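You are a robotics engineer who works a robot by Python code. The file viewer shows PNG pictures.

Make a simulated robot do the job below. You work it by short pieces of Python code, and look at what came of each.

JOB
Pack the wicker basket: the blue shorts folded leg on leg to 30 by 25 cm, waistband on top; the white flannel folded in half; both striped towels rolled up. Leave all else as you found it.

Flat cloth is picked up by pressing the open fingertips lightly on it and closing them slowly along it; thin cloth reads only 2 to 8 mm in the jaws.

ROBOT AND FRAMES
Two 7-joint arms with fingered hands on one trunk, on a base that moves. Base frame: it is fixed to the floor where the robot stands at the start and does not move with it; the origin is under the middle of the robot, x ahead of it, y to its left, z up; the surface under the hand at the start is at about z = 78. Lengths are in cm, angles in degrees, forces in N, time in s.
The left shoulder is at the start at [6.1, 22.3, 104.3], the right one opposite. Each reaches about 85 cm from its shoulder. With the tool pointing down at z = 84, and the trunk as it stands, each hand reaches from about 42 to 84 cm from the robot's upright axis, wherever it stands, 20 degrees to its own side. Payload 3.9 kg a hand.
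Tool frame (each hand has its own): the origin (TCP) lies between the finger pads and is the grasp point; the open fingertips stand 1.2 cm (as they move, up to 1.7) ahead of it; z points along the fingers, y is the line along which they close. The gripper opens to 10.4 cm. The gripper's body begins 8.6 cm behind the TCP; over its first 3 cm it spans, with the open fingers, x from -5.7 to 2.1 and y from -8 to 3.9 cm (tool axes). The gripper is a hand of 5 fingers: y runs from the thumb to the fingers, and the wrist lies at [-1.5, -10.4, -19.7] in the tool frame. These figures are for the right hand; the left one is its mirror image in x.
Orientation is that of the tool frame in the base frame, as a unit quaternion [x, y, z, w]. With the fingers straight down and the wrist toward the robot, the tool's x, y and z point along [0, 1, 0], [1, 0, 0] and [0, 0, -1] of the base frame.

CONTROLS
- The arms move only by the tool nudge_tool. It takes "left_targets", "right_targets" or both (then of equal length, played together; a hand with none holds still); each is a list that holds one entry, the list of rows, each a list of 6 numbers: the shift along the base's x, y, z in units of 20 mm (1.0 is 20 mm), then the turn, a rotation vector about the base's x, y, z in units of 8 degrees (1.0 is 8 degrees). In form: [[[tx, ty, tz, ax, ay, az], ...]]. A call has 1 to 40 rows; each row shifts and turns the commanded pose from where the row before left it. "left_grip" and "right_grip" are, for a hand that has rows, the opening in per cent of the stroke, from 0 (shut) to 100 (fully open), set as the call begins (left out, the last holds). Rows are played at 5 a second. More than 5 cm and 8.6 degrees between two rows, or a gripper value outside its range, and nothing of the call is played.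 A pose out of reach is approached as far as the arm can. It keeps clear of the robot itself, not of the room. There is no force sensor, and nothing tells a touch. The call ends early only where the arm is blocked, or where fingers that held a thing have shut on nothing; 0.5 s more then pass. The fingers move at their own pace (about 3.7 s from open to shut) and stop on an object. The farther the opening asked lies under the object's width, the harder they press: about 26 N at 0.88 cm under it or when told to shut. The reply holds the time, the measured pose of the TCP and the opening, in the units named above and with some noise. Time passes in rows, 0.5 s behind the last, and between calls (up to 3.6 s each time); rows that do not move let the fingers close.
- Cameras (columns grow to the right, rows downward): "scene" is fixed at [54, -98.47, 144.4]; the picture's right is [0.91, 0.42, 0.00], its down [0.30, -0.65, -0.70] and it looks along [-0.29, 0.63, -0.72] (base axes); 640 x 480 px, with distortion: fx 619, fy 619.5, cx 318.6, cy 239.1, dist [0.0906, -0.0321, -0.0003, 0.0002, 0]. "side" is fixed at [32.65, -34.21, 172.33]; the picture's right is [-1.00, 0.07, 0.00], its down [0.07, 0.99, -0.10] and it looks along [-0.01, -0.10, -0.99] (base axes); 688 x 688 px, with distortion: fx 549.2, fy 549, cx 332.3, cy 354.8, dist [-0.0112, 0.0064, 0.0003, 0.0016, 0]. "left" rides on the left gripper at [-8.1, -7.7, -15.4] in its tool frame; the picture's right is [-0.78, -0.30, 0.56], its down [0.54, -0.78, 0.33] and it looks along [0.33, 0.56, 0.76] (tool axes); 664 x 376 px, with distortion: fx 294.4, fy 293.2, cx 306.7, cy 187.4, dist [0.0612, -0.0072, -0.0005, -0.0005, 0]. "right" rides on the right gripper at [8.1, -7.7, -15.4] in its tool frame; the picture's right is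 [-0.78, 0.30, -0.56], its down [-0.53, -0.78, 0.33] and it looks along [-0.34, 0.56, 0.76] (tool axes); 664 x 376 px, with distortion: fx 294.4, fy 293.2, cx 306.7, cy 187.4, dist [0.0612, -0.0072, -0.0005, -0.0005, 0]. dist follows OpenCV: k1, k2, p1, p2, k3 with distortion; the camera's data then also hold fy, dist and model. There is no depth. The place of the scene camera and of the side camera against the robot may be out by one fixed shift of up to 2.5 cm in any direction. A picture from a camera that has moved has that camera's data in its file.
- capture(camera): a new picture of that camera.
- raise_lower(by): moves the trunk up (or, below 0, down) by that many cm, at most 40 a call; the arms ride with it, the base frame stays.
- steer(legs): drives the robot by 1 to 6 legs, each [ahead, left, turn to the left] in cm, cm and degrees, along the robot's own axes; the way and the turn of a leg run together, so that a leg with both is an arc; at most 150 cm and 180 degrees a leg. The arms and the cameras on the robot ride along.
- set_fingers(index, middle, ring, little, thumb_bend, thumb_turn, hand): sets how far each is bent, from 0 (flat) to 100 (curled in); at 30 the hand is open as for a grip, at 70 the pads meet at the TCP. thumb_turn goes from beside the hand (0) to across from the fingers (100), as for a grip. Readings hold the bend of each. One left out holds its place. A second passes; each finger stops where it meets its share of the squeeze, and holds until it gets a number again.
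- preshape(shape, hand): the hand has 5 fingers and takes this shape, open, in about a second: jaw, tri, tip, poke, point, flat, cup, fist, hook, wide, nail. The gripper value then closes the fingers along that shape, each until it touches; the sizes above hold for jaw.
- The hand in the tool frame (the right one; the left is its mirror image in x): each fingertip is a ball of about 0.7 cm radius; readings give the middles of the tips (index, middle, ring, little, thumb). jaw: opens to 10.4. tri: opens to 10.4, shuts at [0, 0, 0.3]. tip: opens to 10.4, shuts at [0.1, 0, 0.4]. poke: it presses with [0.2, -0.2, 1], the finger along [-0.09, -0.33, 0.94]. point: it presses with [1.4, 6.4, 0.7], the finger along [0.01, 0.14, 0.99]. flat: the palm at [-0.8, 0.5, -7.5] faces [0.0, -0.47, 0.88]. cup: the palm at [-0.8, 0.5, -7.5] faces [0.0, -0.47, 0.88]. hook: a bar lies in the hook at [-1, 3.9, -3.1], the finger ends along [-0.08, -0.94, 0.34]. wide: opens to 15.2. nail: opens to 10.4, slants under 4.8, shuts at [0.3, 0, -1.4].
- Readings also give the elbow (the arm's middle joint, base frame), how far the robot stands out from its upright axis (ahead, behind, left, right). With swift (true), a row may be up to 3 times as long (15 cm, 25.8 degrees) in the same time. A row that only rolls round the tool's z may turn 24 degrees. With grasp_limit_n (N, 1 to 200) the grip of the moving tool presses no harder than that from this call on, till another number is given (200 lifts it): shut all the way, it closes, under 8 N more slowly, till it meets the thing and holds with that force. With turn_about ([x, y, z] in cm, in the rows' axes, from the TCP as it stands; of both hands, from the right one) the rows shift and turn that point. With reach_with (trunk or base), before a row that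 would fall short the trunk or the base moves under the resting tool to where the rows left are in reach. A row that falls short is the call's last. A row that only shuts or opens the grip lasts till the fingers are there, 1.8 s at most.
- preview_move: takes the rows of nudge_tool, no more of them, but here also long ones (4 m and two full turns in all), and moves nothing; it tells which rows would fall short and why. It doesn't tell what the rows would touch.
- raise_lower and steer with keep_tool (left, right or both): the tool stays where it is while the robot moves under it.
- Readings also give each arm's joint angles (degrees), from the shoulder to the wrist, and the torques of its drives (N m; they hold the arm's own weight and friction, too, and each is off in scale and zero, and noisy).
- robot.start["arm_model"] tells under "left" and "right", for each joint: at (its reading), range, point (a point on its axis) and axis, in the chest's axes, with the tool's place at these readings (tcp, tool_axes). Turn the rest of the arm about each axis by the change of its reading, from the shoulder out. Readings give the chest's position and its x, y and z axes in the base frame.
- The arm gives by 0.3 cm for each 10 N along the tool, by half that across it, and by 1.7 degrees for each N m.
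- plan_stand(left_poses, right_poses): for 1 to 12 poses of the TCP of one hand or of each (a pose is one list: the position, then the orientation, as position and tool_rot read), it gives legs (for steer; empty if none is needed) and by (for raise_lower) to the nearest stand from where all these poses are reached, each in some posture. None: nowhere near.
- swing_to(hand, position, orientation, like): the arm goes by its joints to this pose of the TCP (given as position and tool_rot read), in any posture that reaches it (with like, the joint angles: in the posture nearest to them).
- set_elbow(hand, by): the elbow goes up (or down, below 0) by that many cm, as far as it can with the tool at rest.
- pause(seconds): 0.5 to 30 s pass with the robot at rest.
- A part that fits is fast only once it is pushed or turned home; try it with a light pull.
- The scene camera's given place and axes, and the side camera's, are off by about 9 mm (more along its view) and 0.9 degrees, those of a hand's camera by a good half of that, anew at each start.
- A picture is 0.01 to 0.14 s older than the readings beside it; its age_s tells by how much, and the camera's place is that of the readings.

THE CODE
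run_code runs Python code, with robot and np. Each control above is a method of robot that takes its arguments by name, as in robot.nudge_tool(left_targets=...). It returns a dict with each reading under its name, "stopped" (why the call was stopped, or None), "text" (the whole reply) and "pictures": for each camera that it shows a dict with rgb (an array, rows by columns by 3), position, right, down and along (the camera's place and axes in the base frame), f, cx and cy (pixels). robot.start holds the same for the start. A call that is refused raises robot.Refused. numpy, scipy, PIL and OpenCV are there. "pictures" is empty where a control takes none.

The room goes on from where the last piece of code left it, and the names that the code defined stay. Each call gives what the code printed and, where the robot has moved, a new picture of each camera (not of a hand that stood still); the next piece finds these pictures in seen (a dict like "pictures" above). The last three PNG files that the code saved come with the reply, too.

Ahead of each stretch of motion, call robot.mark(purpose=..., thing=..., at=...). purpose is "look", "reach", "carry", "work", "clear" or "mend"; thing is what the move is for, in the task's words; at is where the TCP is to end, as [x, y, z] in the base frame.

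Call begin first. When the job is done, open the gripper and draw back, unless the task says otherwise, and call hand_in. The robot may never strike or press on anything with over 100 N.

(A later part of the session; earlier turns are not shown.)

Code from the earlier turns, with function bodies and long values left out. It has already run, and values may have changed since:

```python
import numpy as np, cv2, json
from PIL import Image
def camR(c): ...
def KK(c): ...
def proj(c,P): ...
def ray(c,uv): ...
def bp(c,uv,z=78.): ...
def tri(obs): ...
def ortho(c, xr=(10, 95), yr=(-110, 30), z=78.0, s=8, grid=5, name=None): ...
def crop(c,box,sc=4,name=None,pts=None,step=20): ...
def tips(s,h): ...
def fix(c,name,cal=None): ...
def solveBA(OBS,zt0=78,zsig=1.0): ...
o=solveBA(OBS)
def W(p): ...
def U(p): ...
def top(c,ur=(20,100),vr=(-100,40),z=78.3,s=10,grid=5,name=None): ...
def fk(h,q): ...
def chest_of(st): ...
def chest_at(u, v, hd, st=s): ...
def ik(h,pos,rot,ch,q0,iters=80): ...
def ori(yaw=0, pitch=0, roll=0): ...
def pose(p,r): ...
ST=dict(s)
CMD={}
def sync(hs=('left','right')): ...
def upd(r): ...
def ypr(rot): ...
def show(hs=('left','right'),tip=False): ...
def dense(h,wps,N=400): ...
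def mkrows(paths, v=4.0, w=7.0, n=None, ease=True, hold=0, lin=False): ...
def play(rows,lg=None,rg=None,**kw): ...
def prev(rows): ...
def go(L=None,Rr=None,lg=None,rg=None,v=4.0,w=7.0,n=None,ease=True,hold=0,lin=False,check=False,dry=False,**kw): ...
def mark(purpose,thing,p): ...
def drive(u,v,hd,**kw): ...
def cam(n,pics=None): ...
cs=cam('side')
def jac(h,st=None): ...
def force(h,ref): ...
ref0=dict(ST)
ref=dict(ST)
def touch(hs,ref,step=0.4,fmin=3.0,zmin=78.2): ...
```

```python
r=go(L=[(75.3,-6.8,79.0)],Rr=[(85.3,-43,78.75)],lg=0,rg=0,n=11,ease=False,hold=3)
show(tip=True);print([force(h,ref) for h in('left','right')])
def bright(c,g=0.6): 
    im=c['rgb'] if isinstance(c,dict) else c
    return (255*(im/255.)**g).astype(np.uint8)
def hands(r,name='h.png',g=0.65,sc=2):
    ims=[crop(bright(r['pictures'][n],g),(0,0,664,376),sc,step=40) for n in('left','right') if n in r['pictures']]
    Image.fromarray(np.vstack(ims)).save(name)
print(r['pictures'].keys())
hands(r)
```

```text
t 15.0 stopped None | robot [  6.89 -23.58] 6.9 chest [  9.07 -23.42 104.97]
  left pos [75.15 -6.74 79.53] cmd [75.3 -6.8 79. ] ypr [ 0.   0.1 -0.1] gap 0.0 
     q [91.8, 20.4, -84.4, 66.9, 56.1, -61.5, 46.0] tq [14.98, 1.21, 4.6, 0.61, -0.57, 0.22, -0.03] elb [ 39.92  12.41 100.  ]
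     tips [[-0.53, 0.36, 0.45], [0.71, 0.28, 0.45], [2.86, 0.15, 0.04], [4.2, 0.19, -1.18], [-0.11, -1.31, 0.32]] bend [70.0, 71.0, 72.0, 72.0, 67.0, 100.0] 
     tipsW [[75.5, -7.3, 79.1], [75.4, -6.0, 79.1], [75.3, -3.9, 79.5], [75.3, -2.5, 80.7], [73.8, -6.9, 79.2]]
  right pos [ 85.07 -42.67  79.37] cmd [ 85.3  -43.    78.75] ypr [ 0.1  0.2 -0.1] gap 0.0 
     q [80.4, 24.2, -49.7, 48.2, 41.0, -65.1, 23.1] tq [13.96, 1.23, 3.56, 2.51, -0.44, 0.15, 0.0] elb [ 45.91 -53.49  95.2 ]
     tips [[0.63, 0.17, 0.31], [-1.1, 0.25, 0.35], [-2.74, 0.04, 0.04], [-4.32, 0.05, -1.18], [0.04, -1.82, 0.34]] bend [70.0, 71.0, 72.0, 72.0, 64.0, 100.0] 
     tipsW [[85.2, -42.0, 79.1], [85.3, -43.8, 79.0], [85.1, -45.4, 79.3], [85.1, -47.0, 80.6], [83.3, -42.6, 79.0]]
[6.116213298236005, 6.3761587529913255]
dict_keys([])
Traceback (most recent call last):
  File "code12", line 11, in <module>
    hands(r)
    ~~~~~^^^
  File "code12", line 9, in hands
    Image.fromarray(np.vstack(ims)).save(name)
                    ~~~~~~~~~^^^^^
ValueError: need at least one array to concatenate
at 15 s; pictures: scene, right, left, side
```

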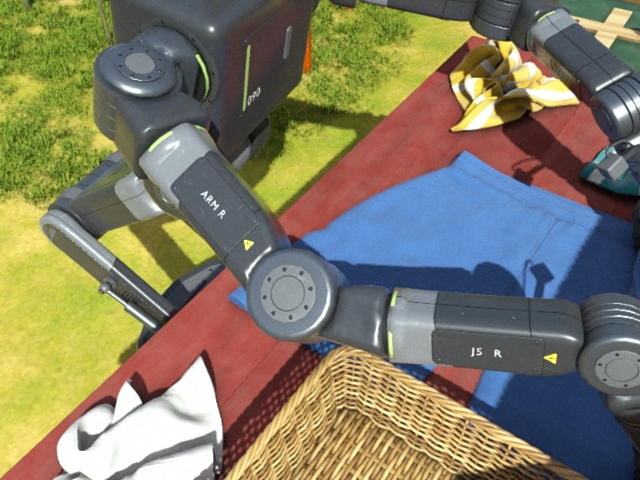

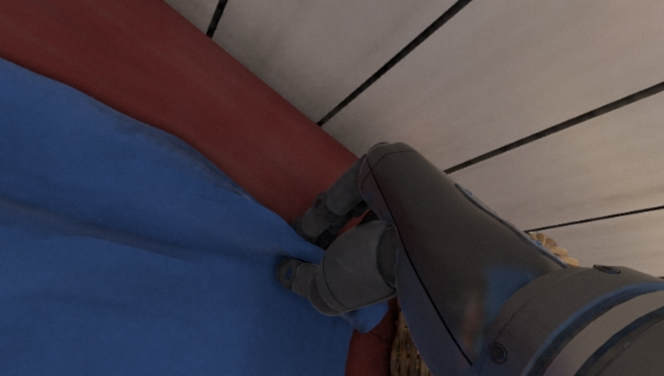

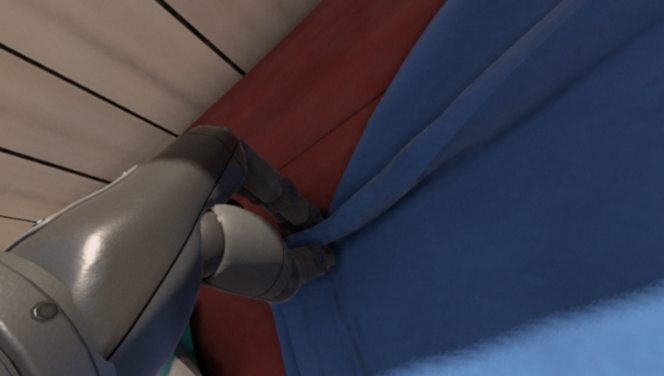

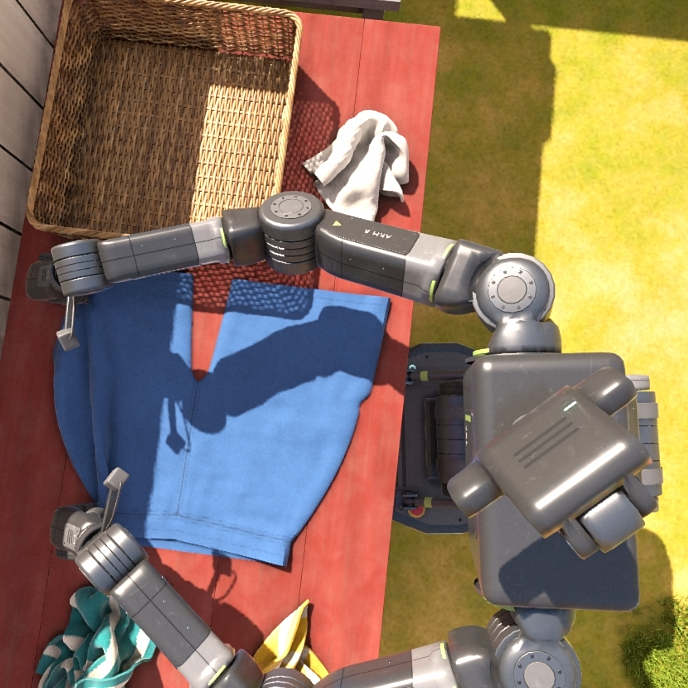

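```python
def hands(name='h.png',g=0.65,sc=2,hs=('left','right')):
    ims=[crop(bright(robot.capture(camera=n)['pictures'][n],g),(0,0,664,376),sc,step=40) for n in hs]
    Image.fromarray(np.vstack(ims)).save(name)
mark('work','blue shorts',(39,-43,81))
r=go(L=[(74,-6.8,82.5),(71,-7,86.5)],Rr=[(82.5,-42.8,86.5),(73,-42.6,97)],v=2.5,check=True)
show(tip=True);hands()
```

```text
preview 11 ['every row is in reach']
t 17.9 stopped None | robot [  6.89 -23.58] 6.9 chest [  9.24 -23.45 104.99]
  left pos [70.89 -6.97 86.63] cmd [71.  -7.  86.5] ypr [ 0. -0.  0.] gap 0.0 
     q [98.0, 26.7, -82.6, 82.0, 58.9, -71.5, 51.4] tq [17.47, 1.16, 7.36, 0.6, -0.76, 0.22, -0.01] elb [ 38.51  15.61 103.5 ]
     tips [[-0.7, 0.29, 0.43], [0.71, 0.28, 0.45], [2.86, 0.15, 0.04], [4.2, 0.19, -1.18], [-0.11, -1.31, 0.32]] bend [70.0, 71.0, 72.0, 72.0, 67.0, 100.0] 
     tipsW [[71.2, -7.7, 86.2], [71.2, -6.3, 86.2], [71.0, -4.1, 86.6], [71.1, -2.8, 87.8], [69.6, -7.1, 86.3]]
  right pos [ 72.74 -42.48  97.12] cmd [ 73.  -42.6  97. ] ypr [ 0.   0.2 -0.1] gap 0.0 
     q [86.7, 38.0, -44.1, 88.1, 48.3, -98.2, 37.0] tq [15.82, 1.16, 7.01, 1.91, -0.88, 0.3, -0.09] elb [ 43.81 -60.89  99.5 ]
     tips [[0.55, 0.05, 0.44], [-0.69, 0.32, 0.43], [-2.77, 0.14, 0.1], [-4.32, 0.05, -1.18], [-0.07, -1.34, 0.31]] bend [71.0, 71.0, 71.0, 72.0, 65.0, 100.0] 
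     tipsW [[72.8, -41.9, 96.7], [73.1, -43.2, 96.7], [72.9, -45.2, 97.0], [72.8, -46.8, 98.3], [71.4, -42.5, 96.8]]
at 18 s; pictures: scene, right, left, side, h.png
```

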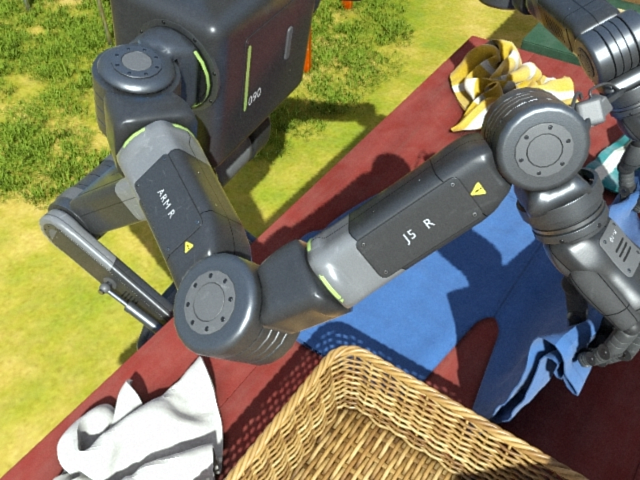

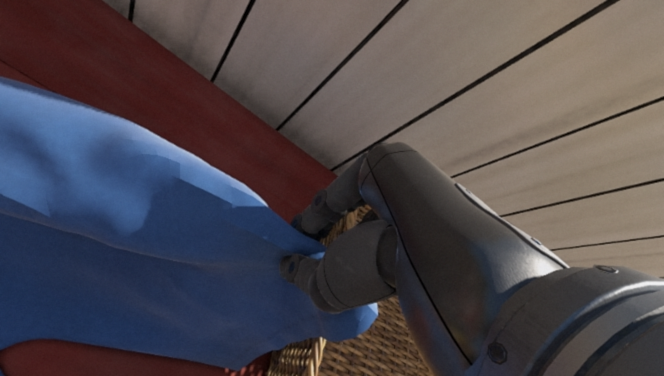

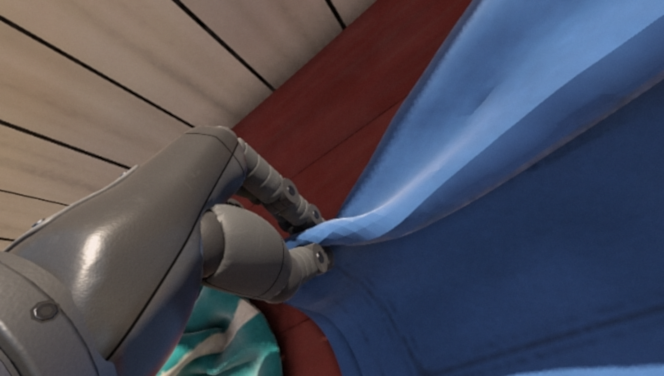

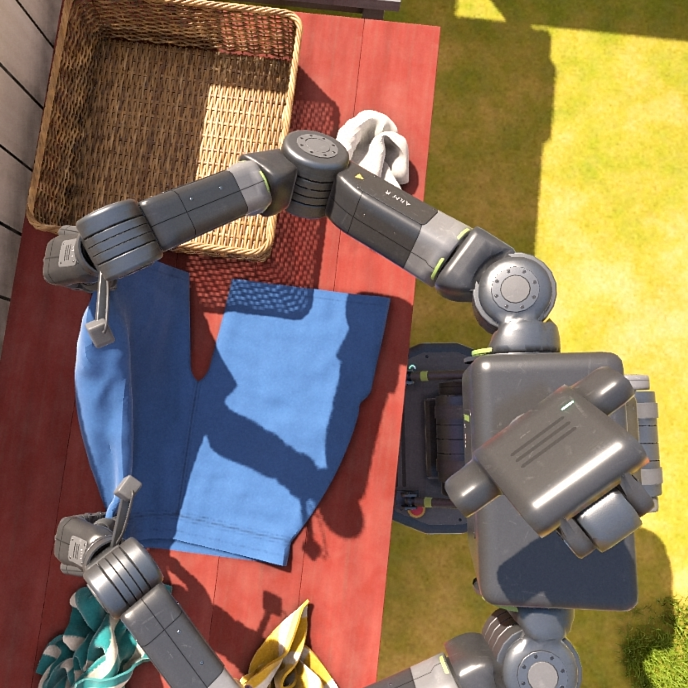

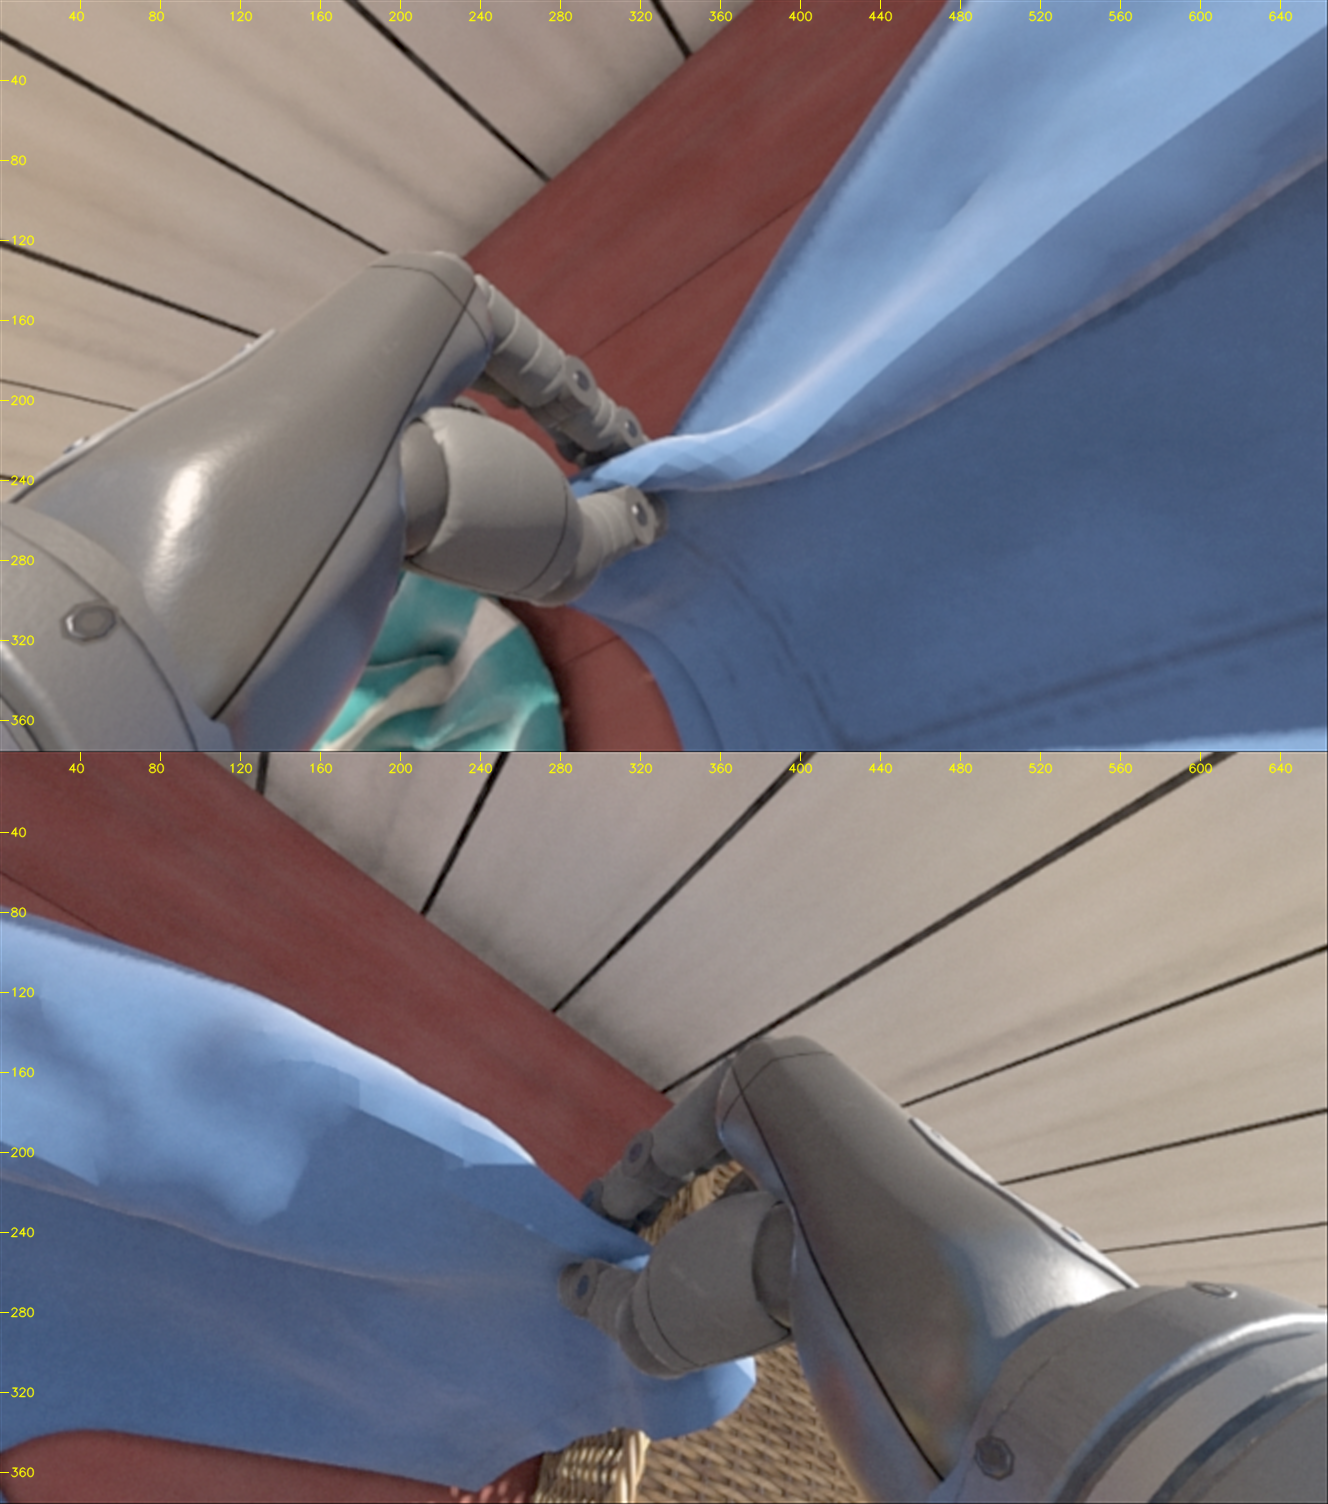

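```python
r=drive(-11,-23.6,6.9);show()
print(r['pictures'].keys())
hands()
```

```text
t 20.7 stopped None | robot [-11.14 -23.72] 6.8 chest [ -8.63 -23.46 104.98]
  left pos [53.04 -7.04 86.56] cmd [53.04 -7.04 86.56] ypr [ 0.   0.  -0.2] gap 0.0 
     q [97.9, 26.6, -82.6, 81.9, 58.9, -71.5, 51.3] tq [17.65, 0.59, 7.33, 0.68, -0.72, 0.18, 0.0] elb [ 20.72  15.6  103.4 ]
  right pos [ 54.88 -42.56  97.03] cmd [ 54.88 -42.56  97.03] ypr [-0.2  0.1 -0.1] gap 0.0 
     q [86.7, 38.0, -44.2, 88.0, 48.4, -98.1, 37.0] tq [15.99, 1.01, 6.89, 2.24, -0.93, 0.3, -0.01] elb [ 25.92 -60.92  99.5 ]
dict_keys([])
at 21 s; pictures: scene, right, left, side, h.png
```

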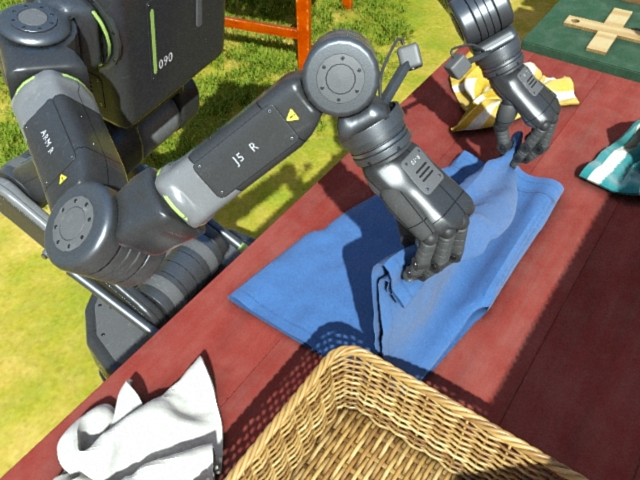

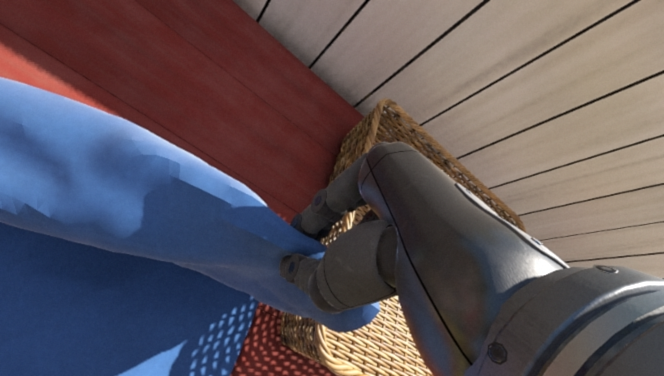

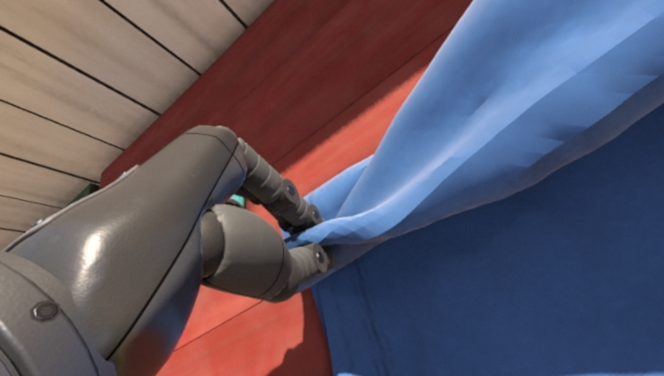

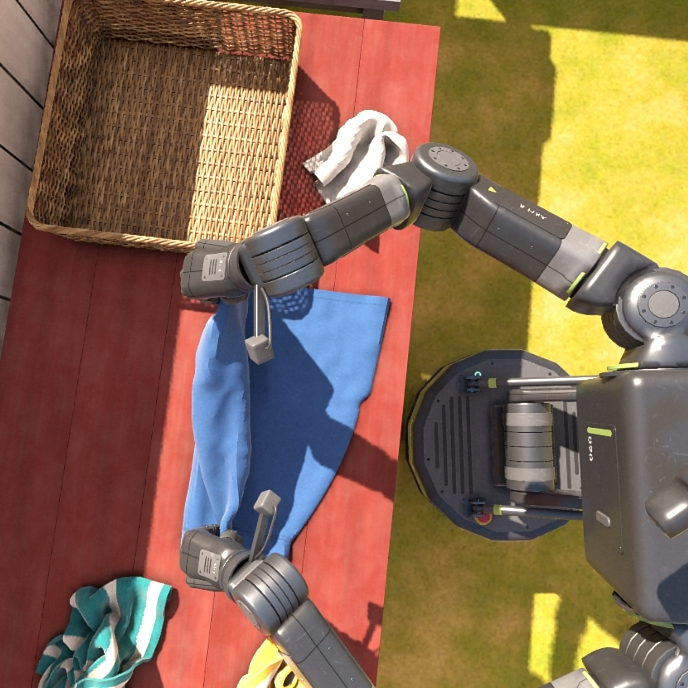

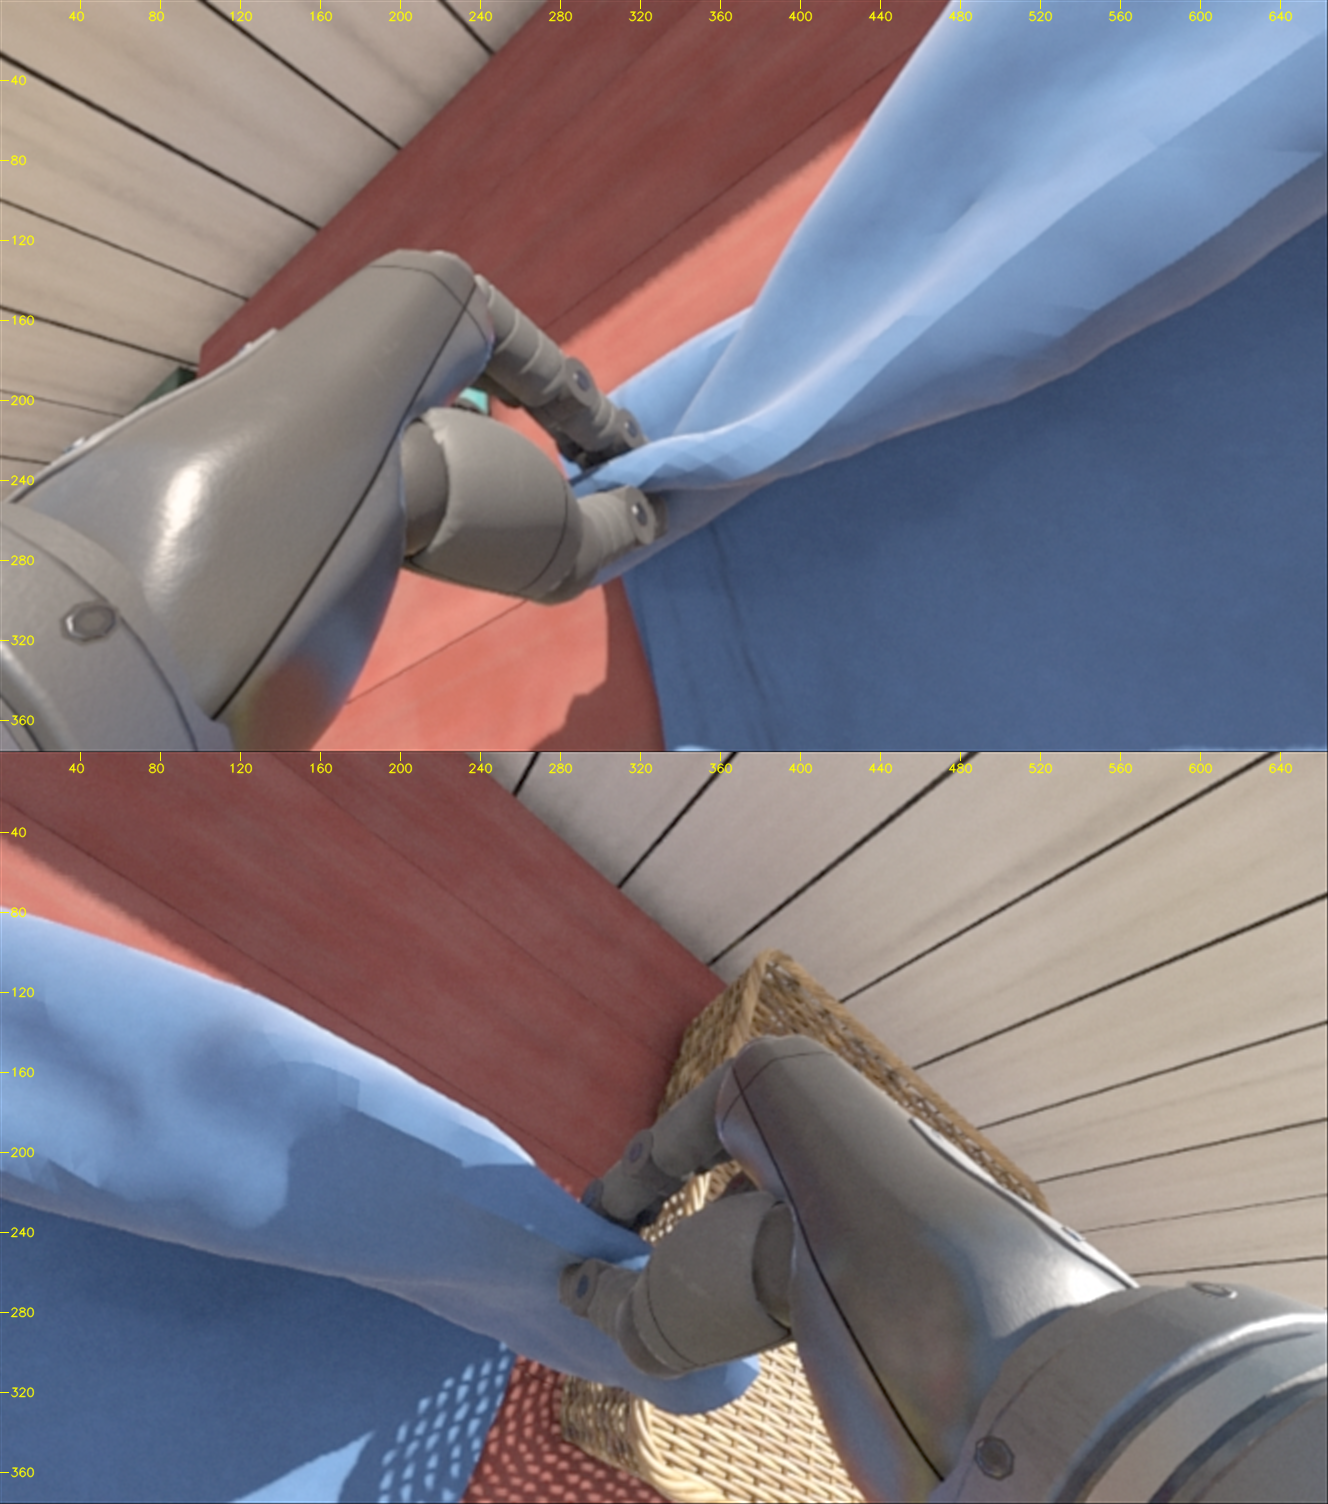

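```python
c=cam('scene');crop(c,(330,110,580,390),4,'c1.png',proj(c,np.vstack([tips(ST,'left'),tips(ST,'right')])))
top(cam('side'),(20,80),(-60,15),s=14,name='o1.png')
```

```text
at 21 s; pictures: c1.png, o1.png
```

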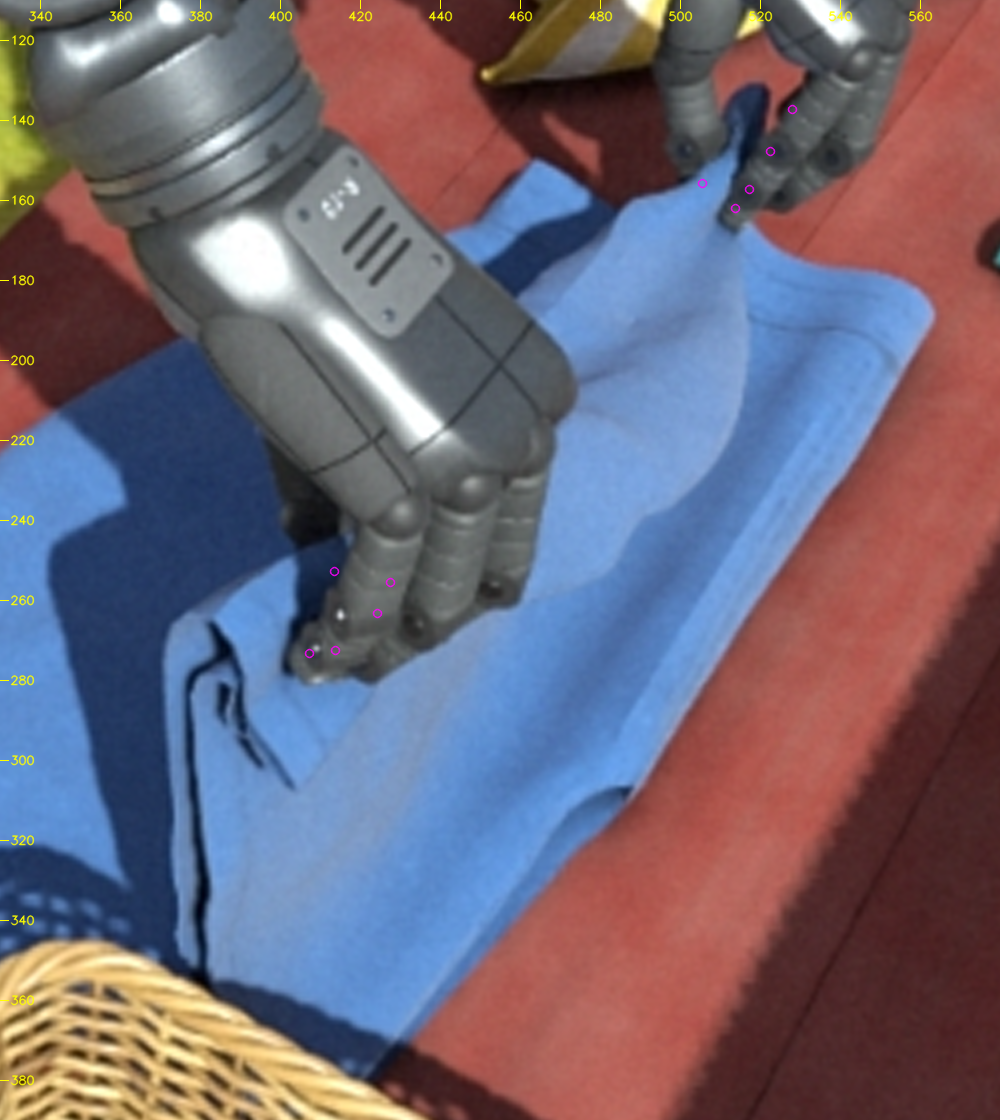

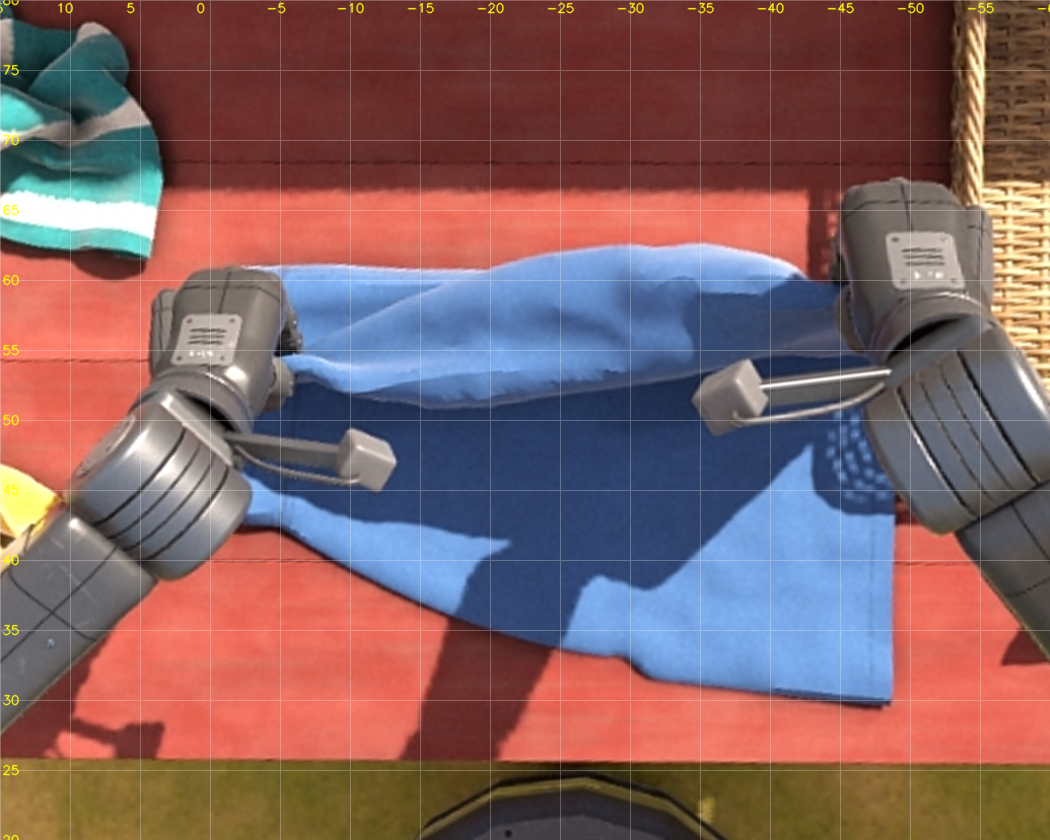

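```python
r=go(L=[(50.8,-6.9,84.3),(49.3,-6.8,81.3)],Rr=[(44,-42.8,91),(39,-43,81.5)],v=2.5,check=True)
show()
c=cam('scene');crop(c,(220,110,580,390),3,'c1.png',proj(c,np.vstack([tips(ST,'left'),tips(ST,'right')])))
top(cam('side'),(20,80),(-60,15),s=14,name='o1.png',z=79)
```

```text
preview 11 ['every row is in reach']
t 23.8 stopped None | robot [-11.14 -23.72] 6.8 chest [ -8.79 -23.49 105.02]
  left pos [49.17 -6.94 81.34] cmd [49.3 -6.8 81.3] ypr [-0.2  0.  -0.2] gap 0.0 
     q [92.2, 31.4, -84.4, 92.2, 52.3, -70.3, 58.6] tq [16.67, 2.7, 7.24, -0.35, -1.27, -0.16, -0.11] elb [ 19.01  17.81 100.6 ]
  right pos [ 38.87 -42.94  81.56] cmd [ 39.  -43.   81.5] ypr [0.  0.2 0.1] gap 0.0 
     q [54.8, 57.2, -43.0, 129.2, 42.1, -91.7, 60.3] tq [8.74, 4.73, 6.63, 1.62, -1.06, -0.3, -0.25] elb [ 14.89 -70.06  92.  ]
at 24 s; pictures: scene, right, left, side, c1.png, o1.png
```

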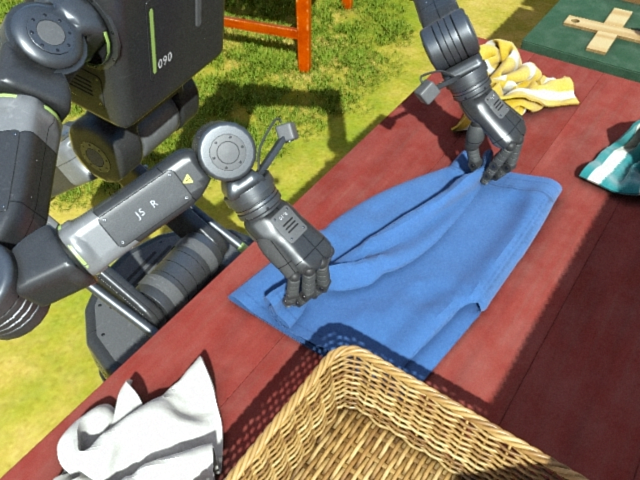

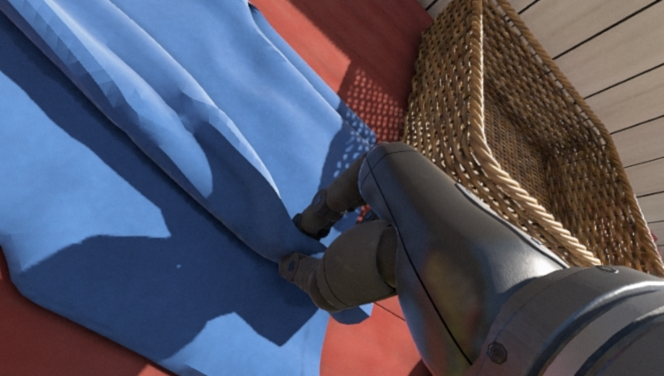

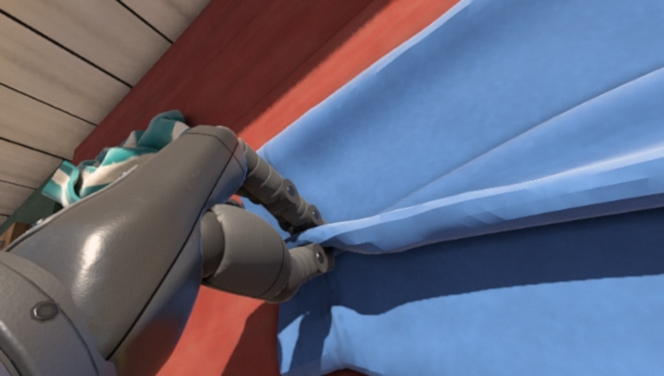

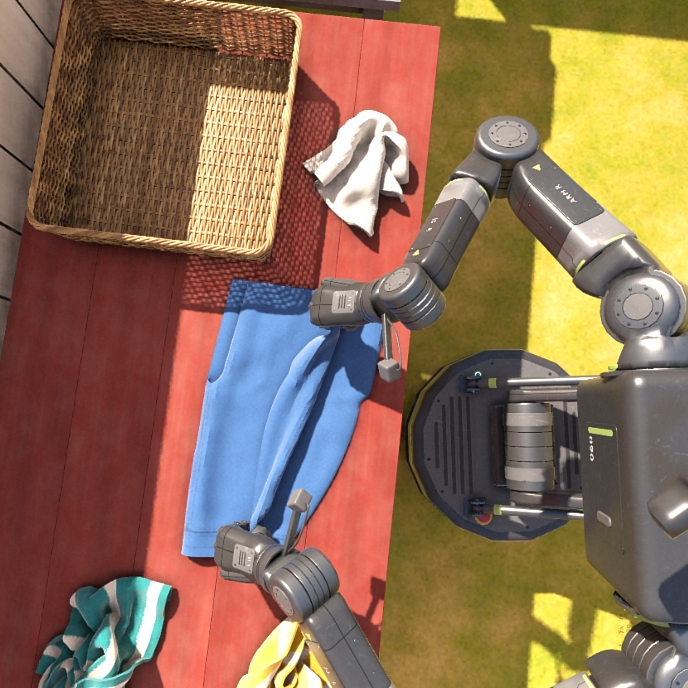

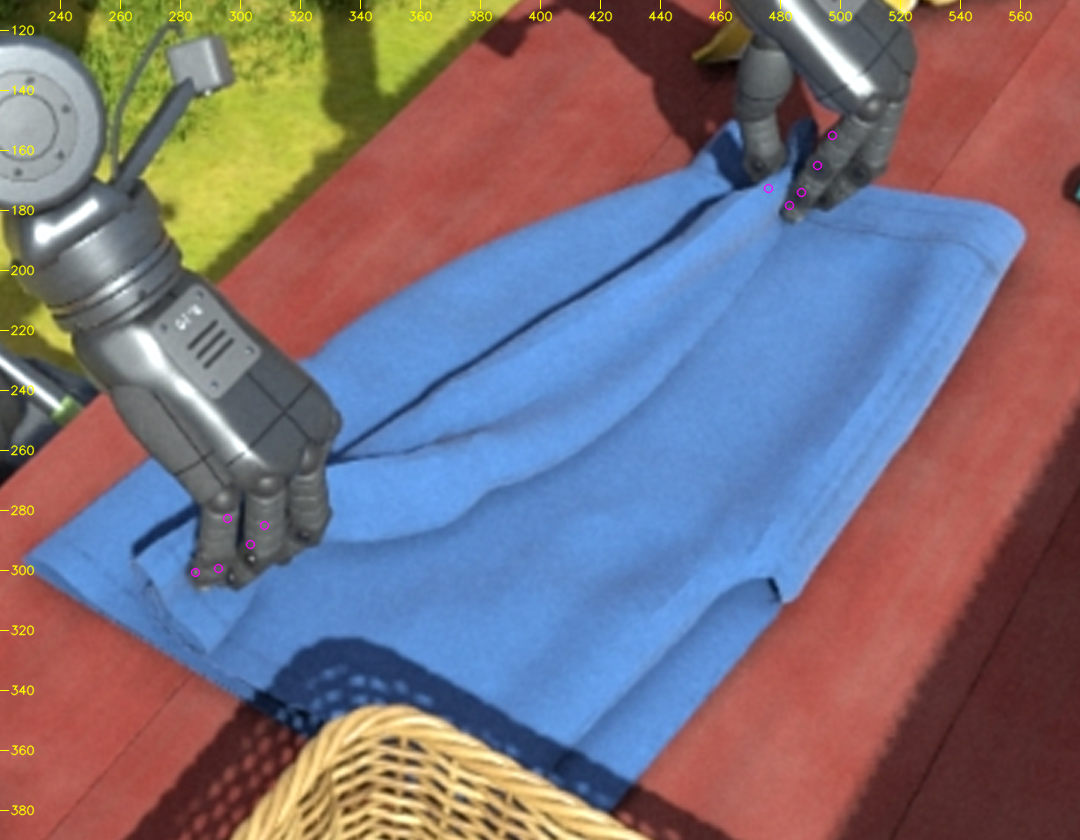

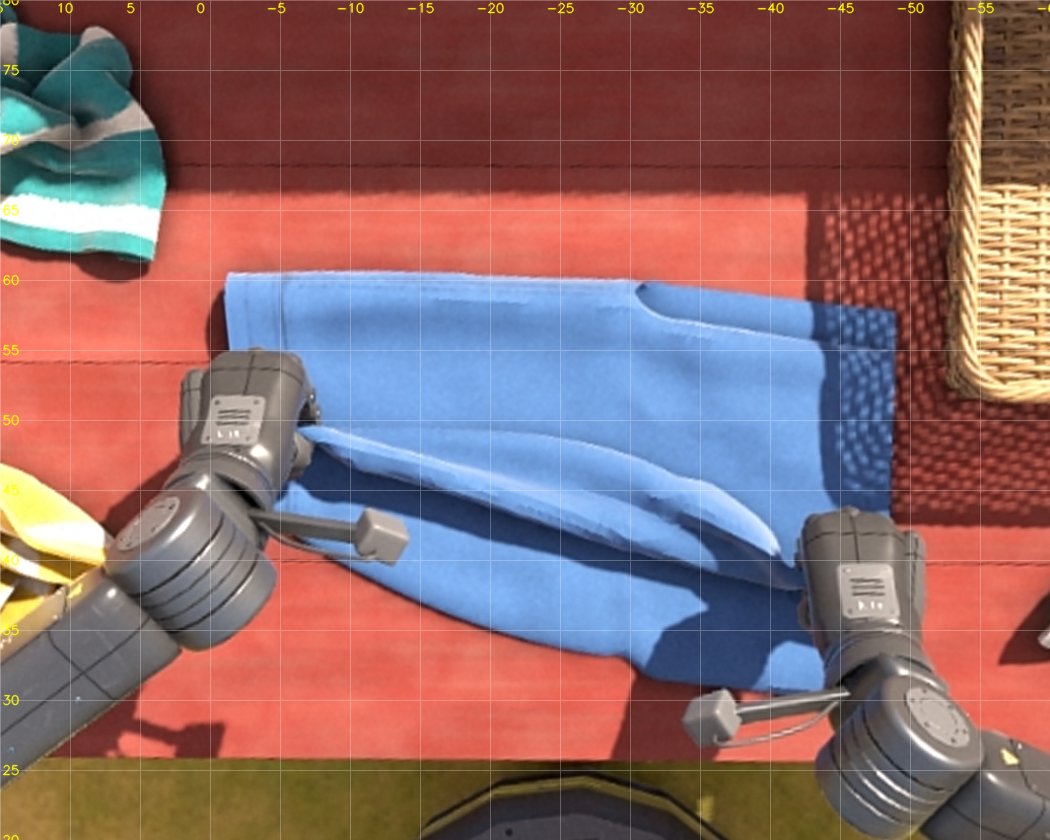

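```python
r=go(L=[(52.5,-6.9,85.5),(59,-7,89.5)],Rr=[(48,-42.8,92.5),(61,-42.3,99.5)],v=3,check=True)
r=go(L=[(54.5,-6.9,86),(51.5,-6.8,81.0)],Rr=[(48.5,-42.8,91.5),(41.8,-43,81.0)],v=2.5,check=True)
show()
c=cam('scene');crop(c,(220,110,580,390),3,'c1.png',proj(c,np.vstack([tips(ST,'left'),tips(ST,'right')])))
top(cam('side'),(20,80),(-60,15),s=14,name='o1.png',z=79)
```

```text
preview 12 ['every row is in reach']
preview 13 ['every row is in reach']
t 30.3 stopped None | robot [-11.14 -23.72] 6.8 chest [ -8.77 -23.49 105.04]
  left pos [51.4  -6.83 81.  ] cmd [51.5 -6.8 81. ] ypr [-0.2 -0.   0. ] gap 0.0 
     q [91.9, 28.8, -84.0, 86.1, 53.0, -68.3, 55.3] tq [16.94, 2.58, 7.36, 0.22, -1.12, -0.09, -0.06] elb [ 19.72  16.63 100.4 ]
  right pos [ 41.71 -42.96  81.1 ] cmd [ 41.8 -43.   81. ] ypr [0.  0.2 0.1] gap 0.0 
     q [56.3, 54.8, -43.8, 123.2, 41.2, -89.6, 57.1] tq [9.96, 3.88, 6.39, 1.6, -1.07, -0.39, -0.17] elb [ 15.93 -69.06  91.6 ]
at 30 s; pictures: scene, right, left, side, c1.png, o1.png
```

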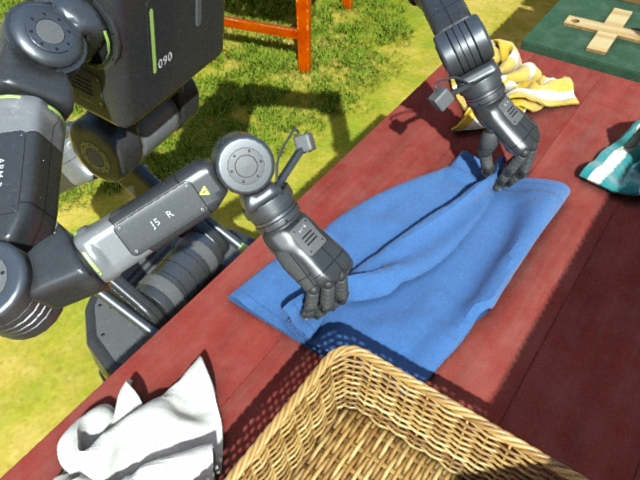

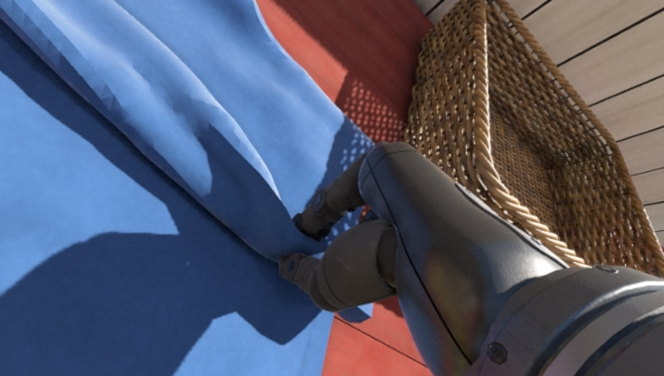

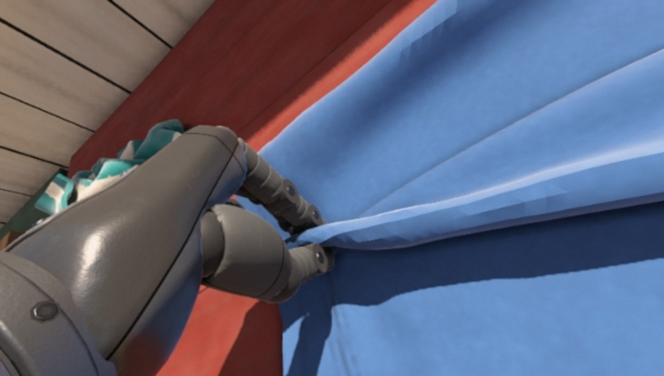

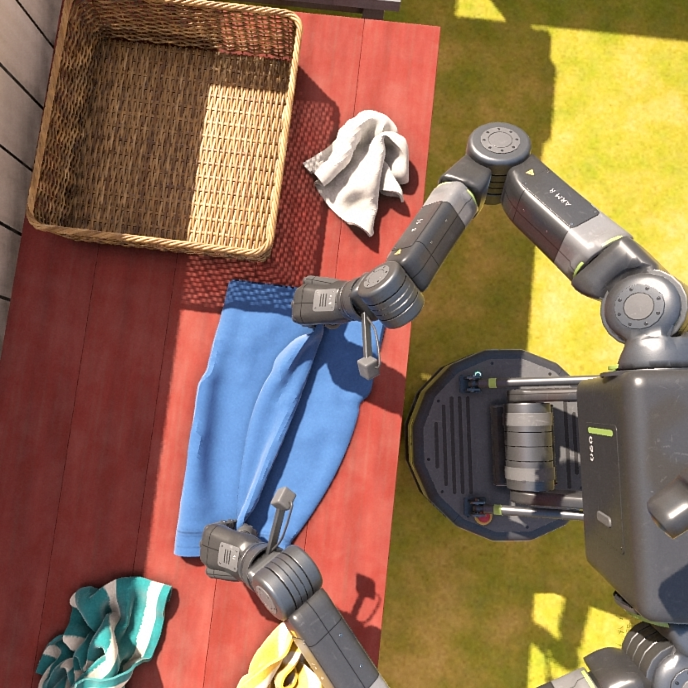

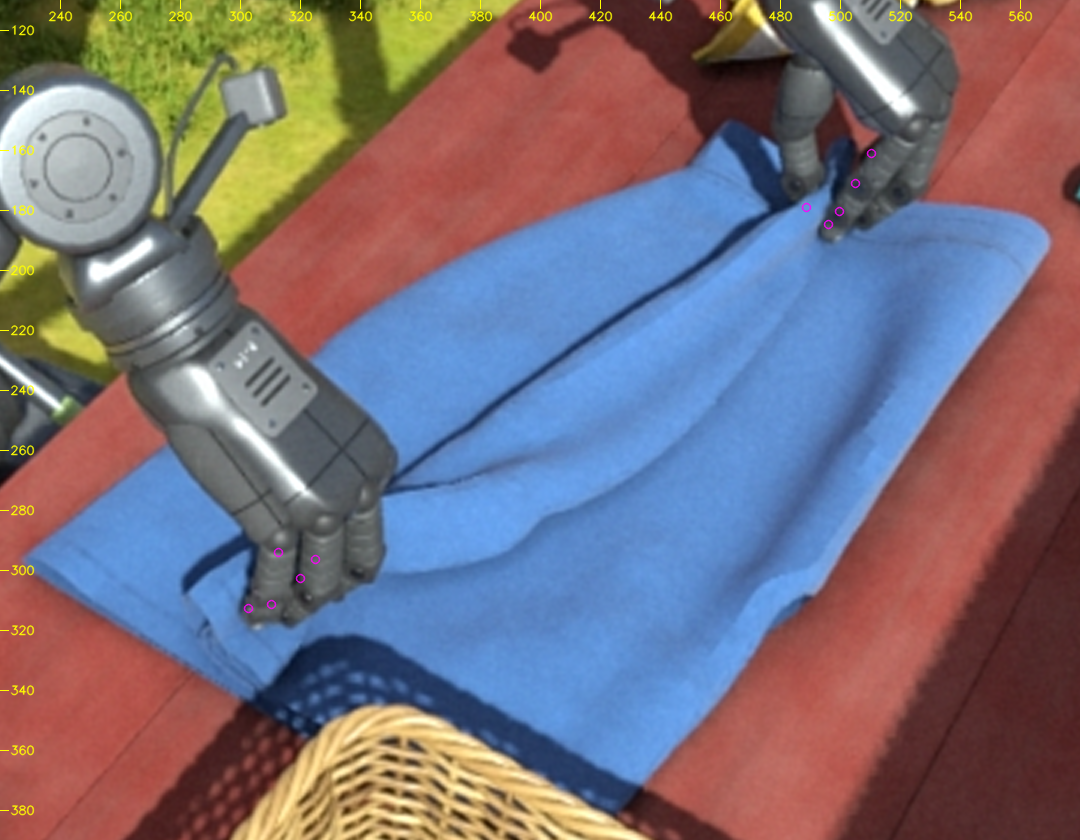

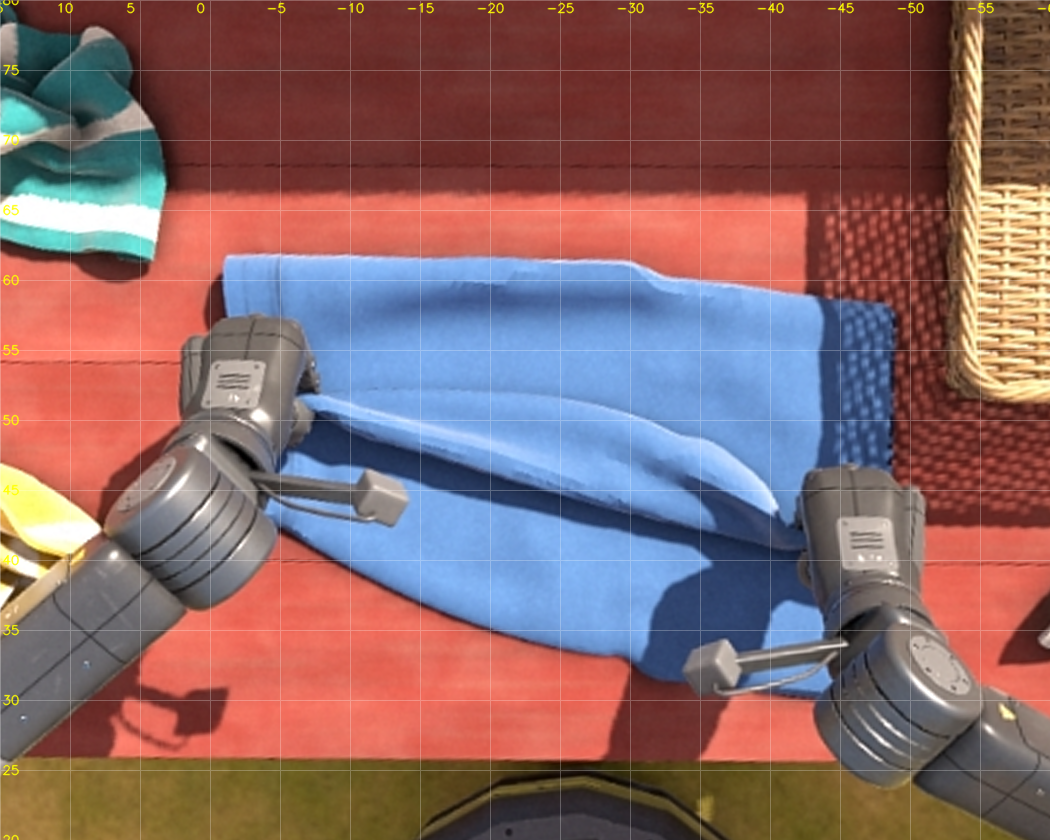

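```python
r=go(L=[((49.5,-6.8,80.9),ori(0,-8))],Rr=[((40,-43,80.9),ori(0,-8))],lg=50,rg=50,n=8,ease=False)
show(tip=True)
def views(ur=(20,80),vr=(-60,15),box=(220,110,580,390),sc=3,z=79,s_=14):
    c=cam('scene');crop(c,box,sc,'c1.png')
    top(cam('side'),ur,vr,s=s_,name='o1.png',z=z)
views()
```

```text
t 33.1 stopped None | robot [-11.14 -23.72] 6.8 chest [ -8.72 -23.49 104.94]
  left pos [49.38 -6.77 80.93] cmd [49.5 -6.8 80.9] ypr [-0.1 -7.8 -0.1] gap 5.15 
     q [93.9, 28.2, -84.4, 84.3, 61.6, -73.0, 51.9] tq [17.15, 0.0, 7.46, 1.19, -0.48, 0.41, 0.04] elb [ 20.09  16.29 101.2 ]
     tips [[-0.64, 3.28, 0.41], [1.09, 3.32, 0.44], [2.79, 3.4, -0.06], [4.25, 3.56, -1.25], [0.1, -3.47, 0.28]] bend [50.0, 50.0, 50.0, 50.0, 50.0, 100.0] 
     tipsW [[52.6, -7.4, 80.1], [52.6, -5.7, 80.0], [52.8, -4.0, 80.5], [53.1, -2.5, 81.7], [45.9, -6.7, 81.1]]
  right pos [ 39.99 -43.08  80.96] cmd [ 40.  -43.   80.9] ypr [ 0.1 -8.1  0.1] gap 5.21 
     q [58.7, 53.6, -43.0, 120.8, 49.6, -95.5, 55.3] tq [10.73, 2.66, 6.51, 1.95, -0.8, 0.24, 0.07] elb [ 16.86 -68.58  91.8 ]
     tips [[0.6, 3.35, 0.44], [-1.05, 3.27, 0.49], [-2.9, 3.39, 0.02], [-4.26, 3.65, -1.23], [0.04, -3.46, 0.28]] bend [50.0, 50.0, 50.0, 50.0, 50.0, 100.0] 
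     tipsW [[43.2, -42.5, 80.1], [43.2, -44.1, 80.0], [43.3, -46.0, 80.5], [43.8, -47.3, 81.7], [36.5, -43.0, 81.2]]
at 33 s; pictures: scene, right, left, side, c1.png, o1.png
```

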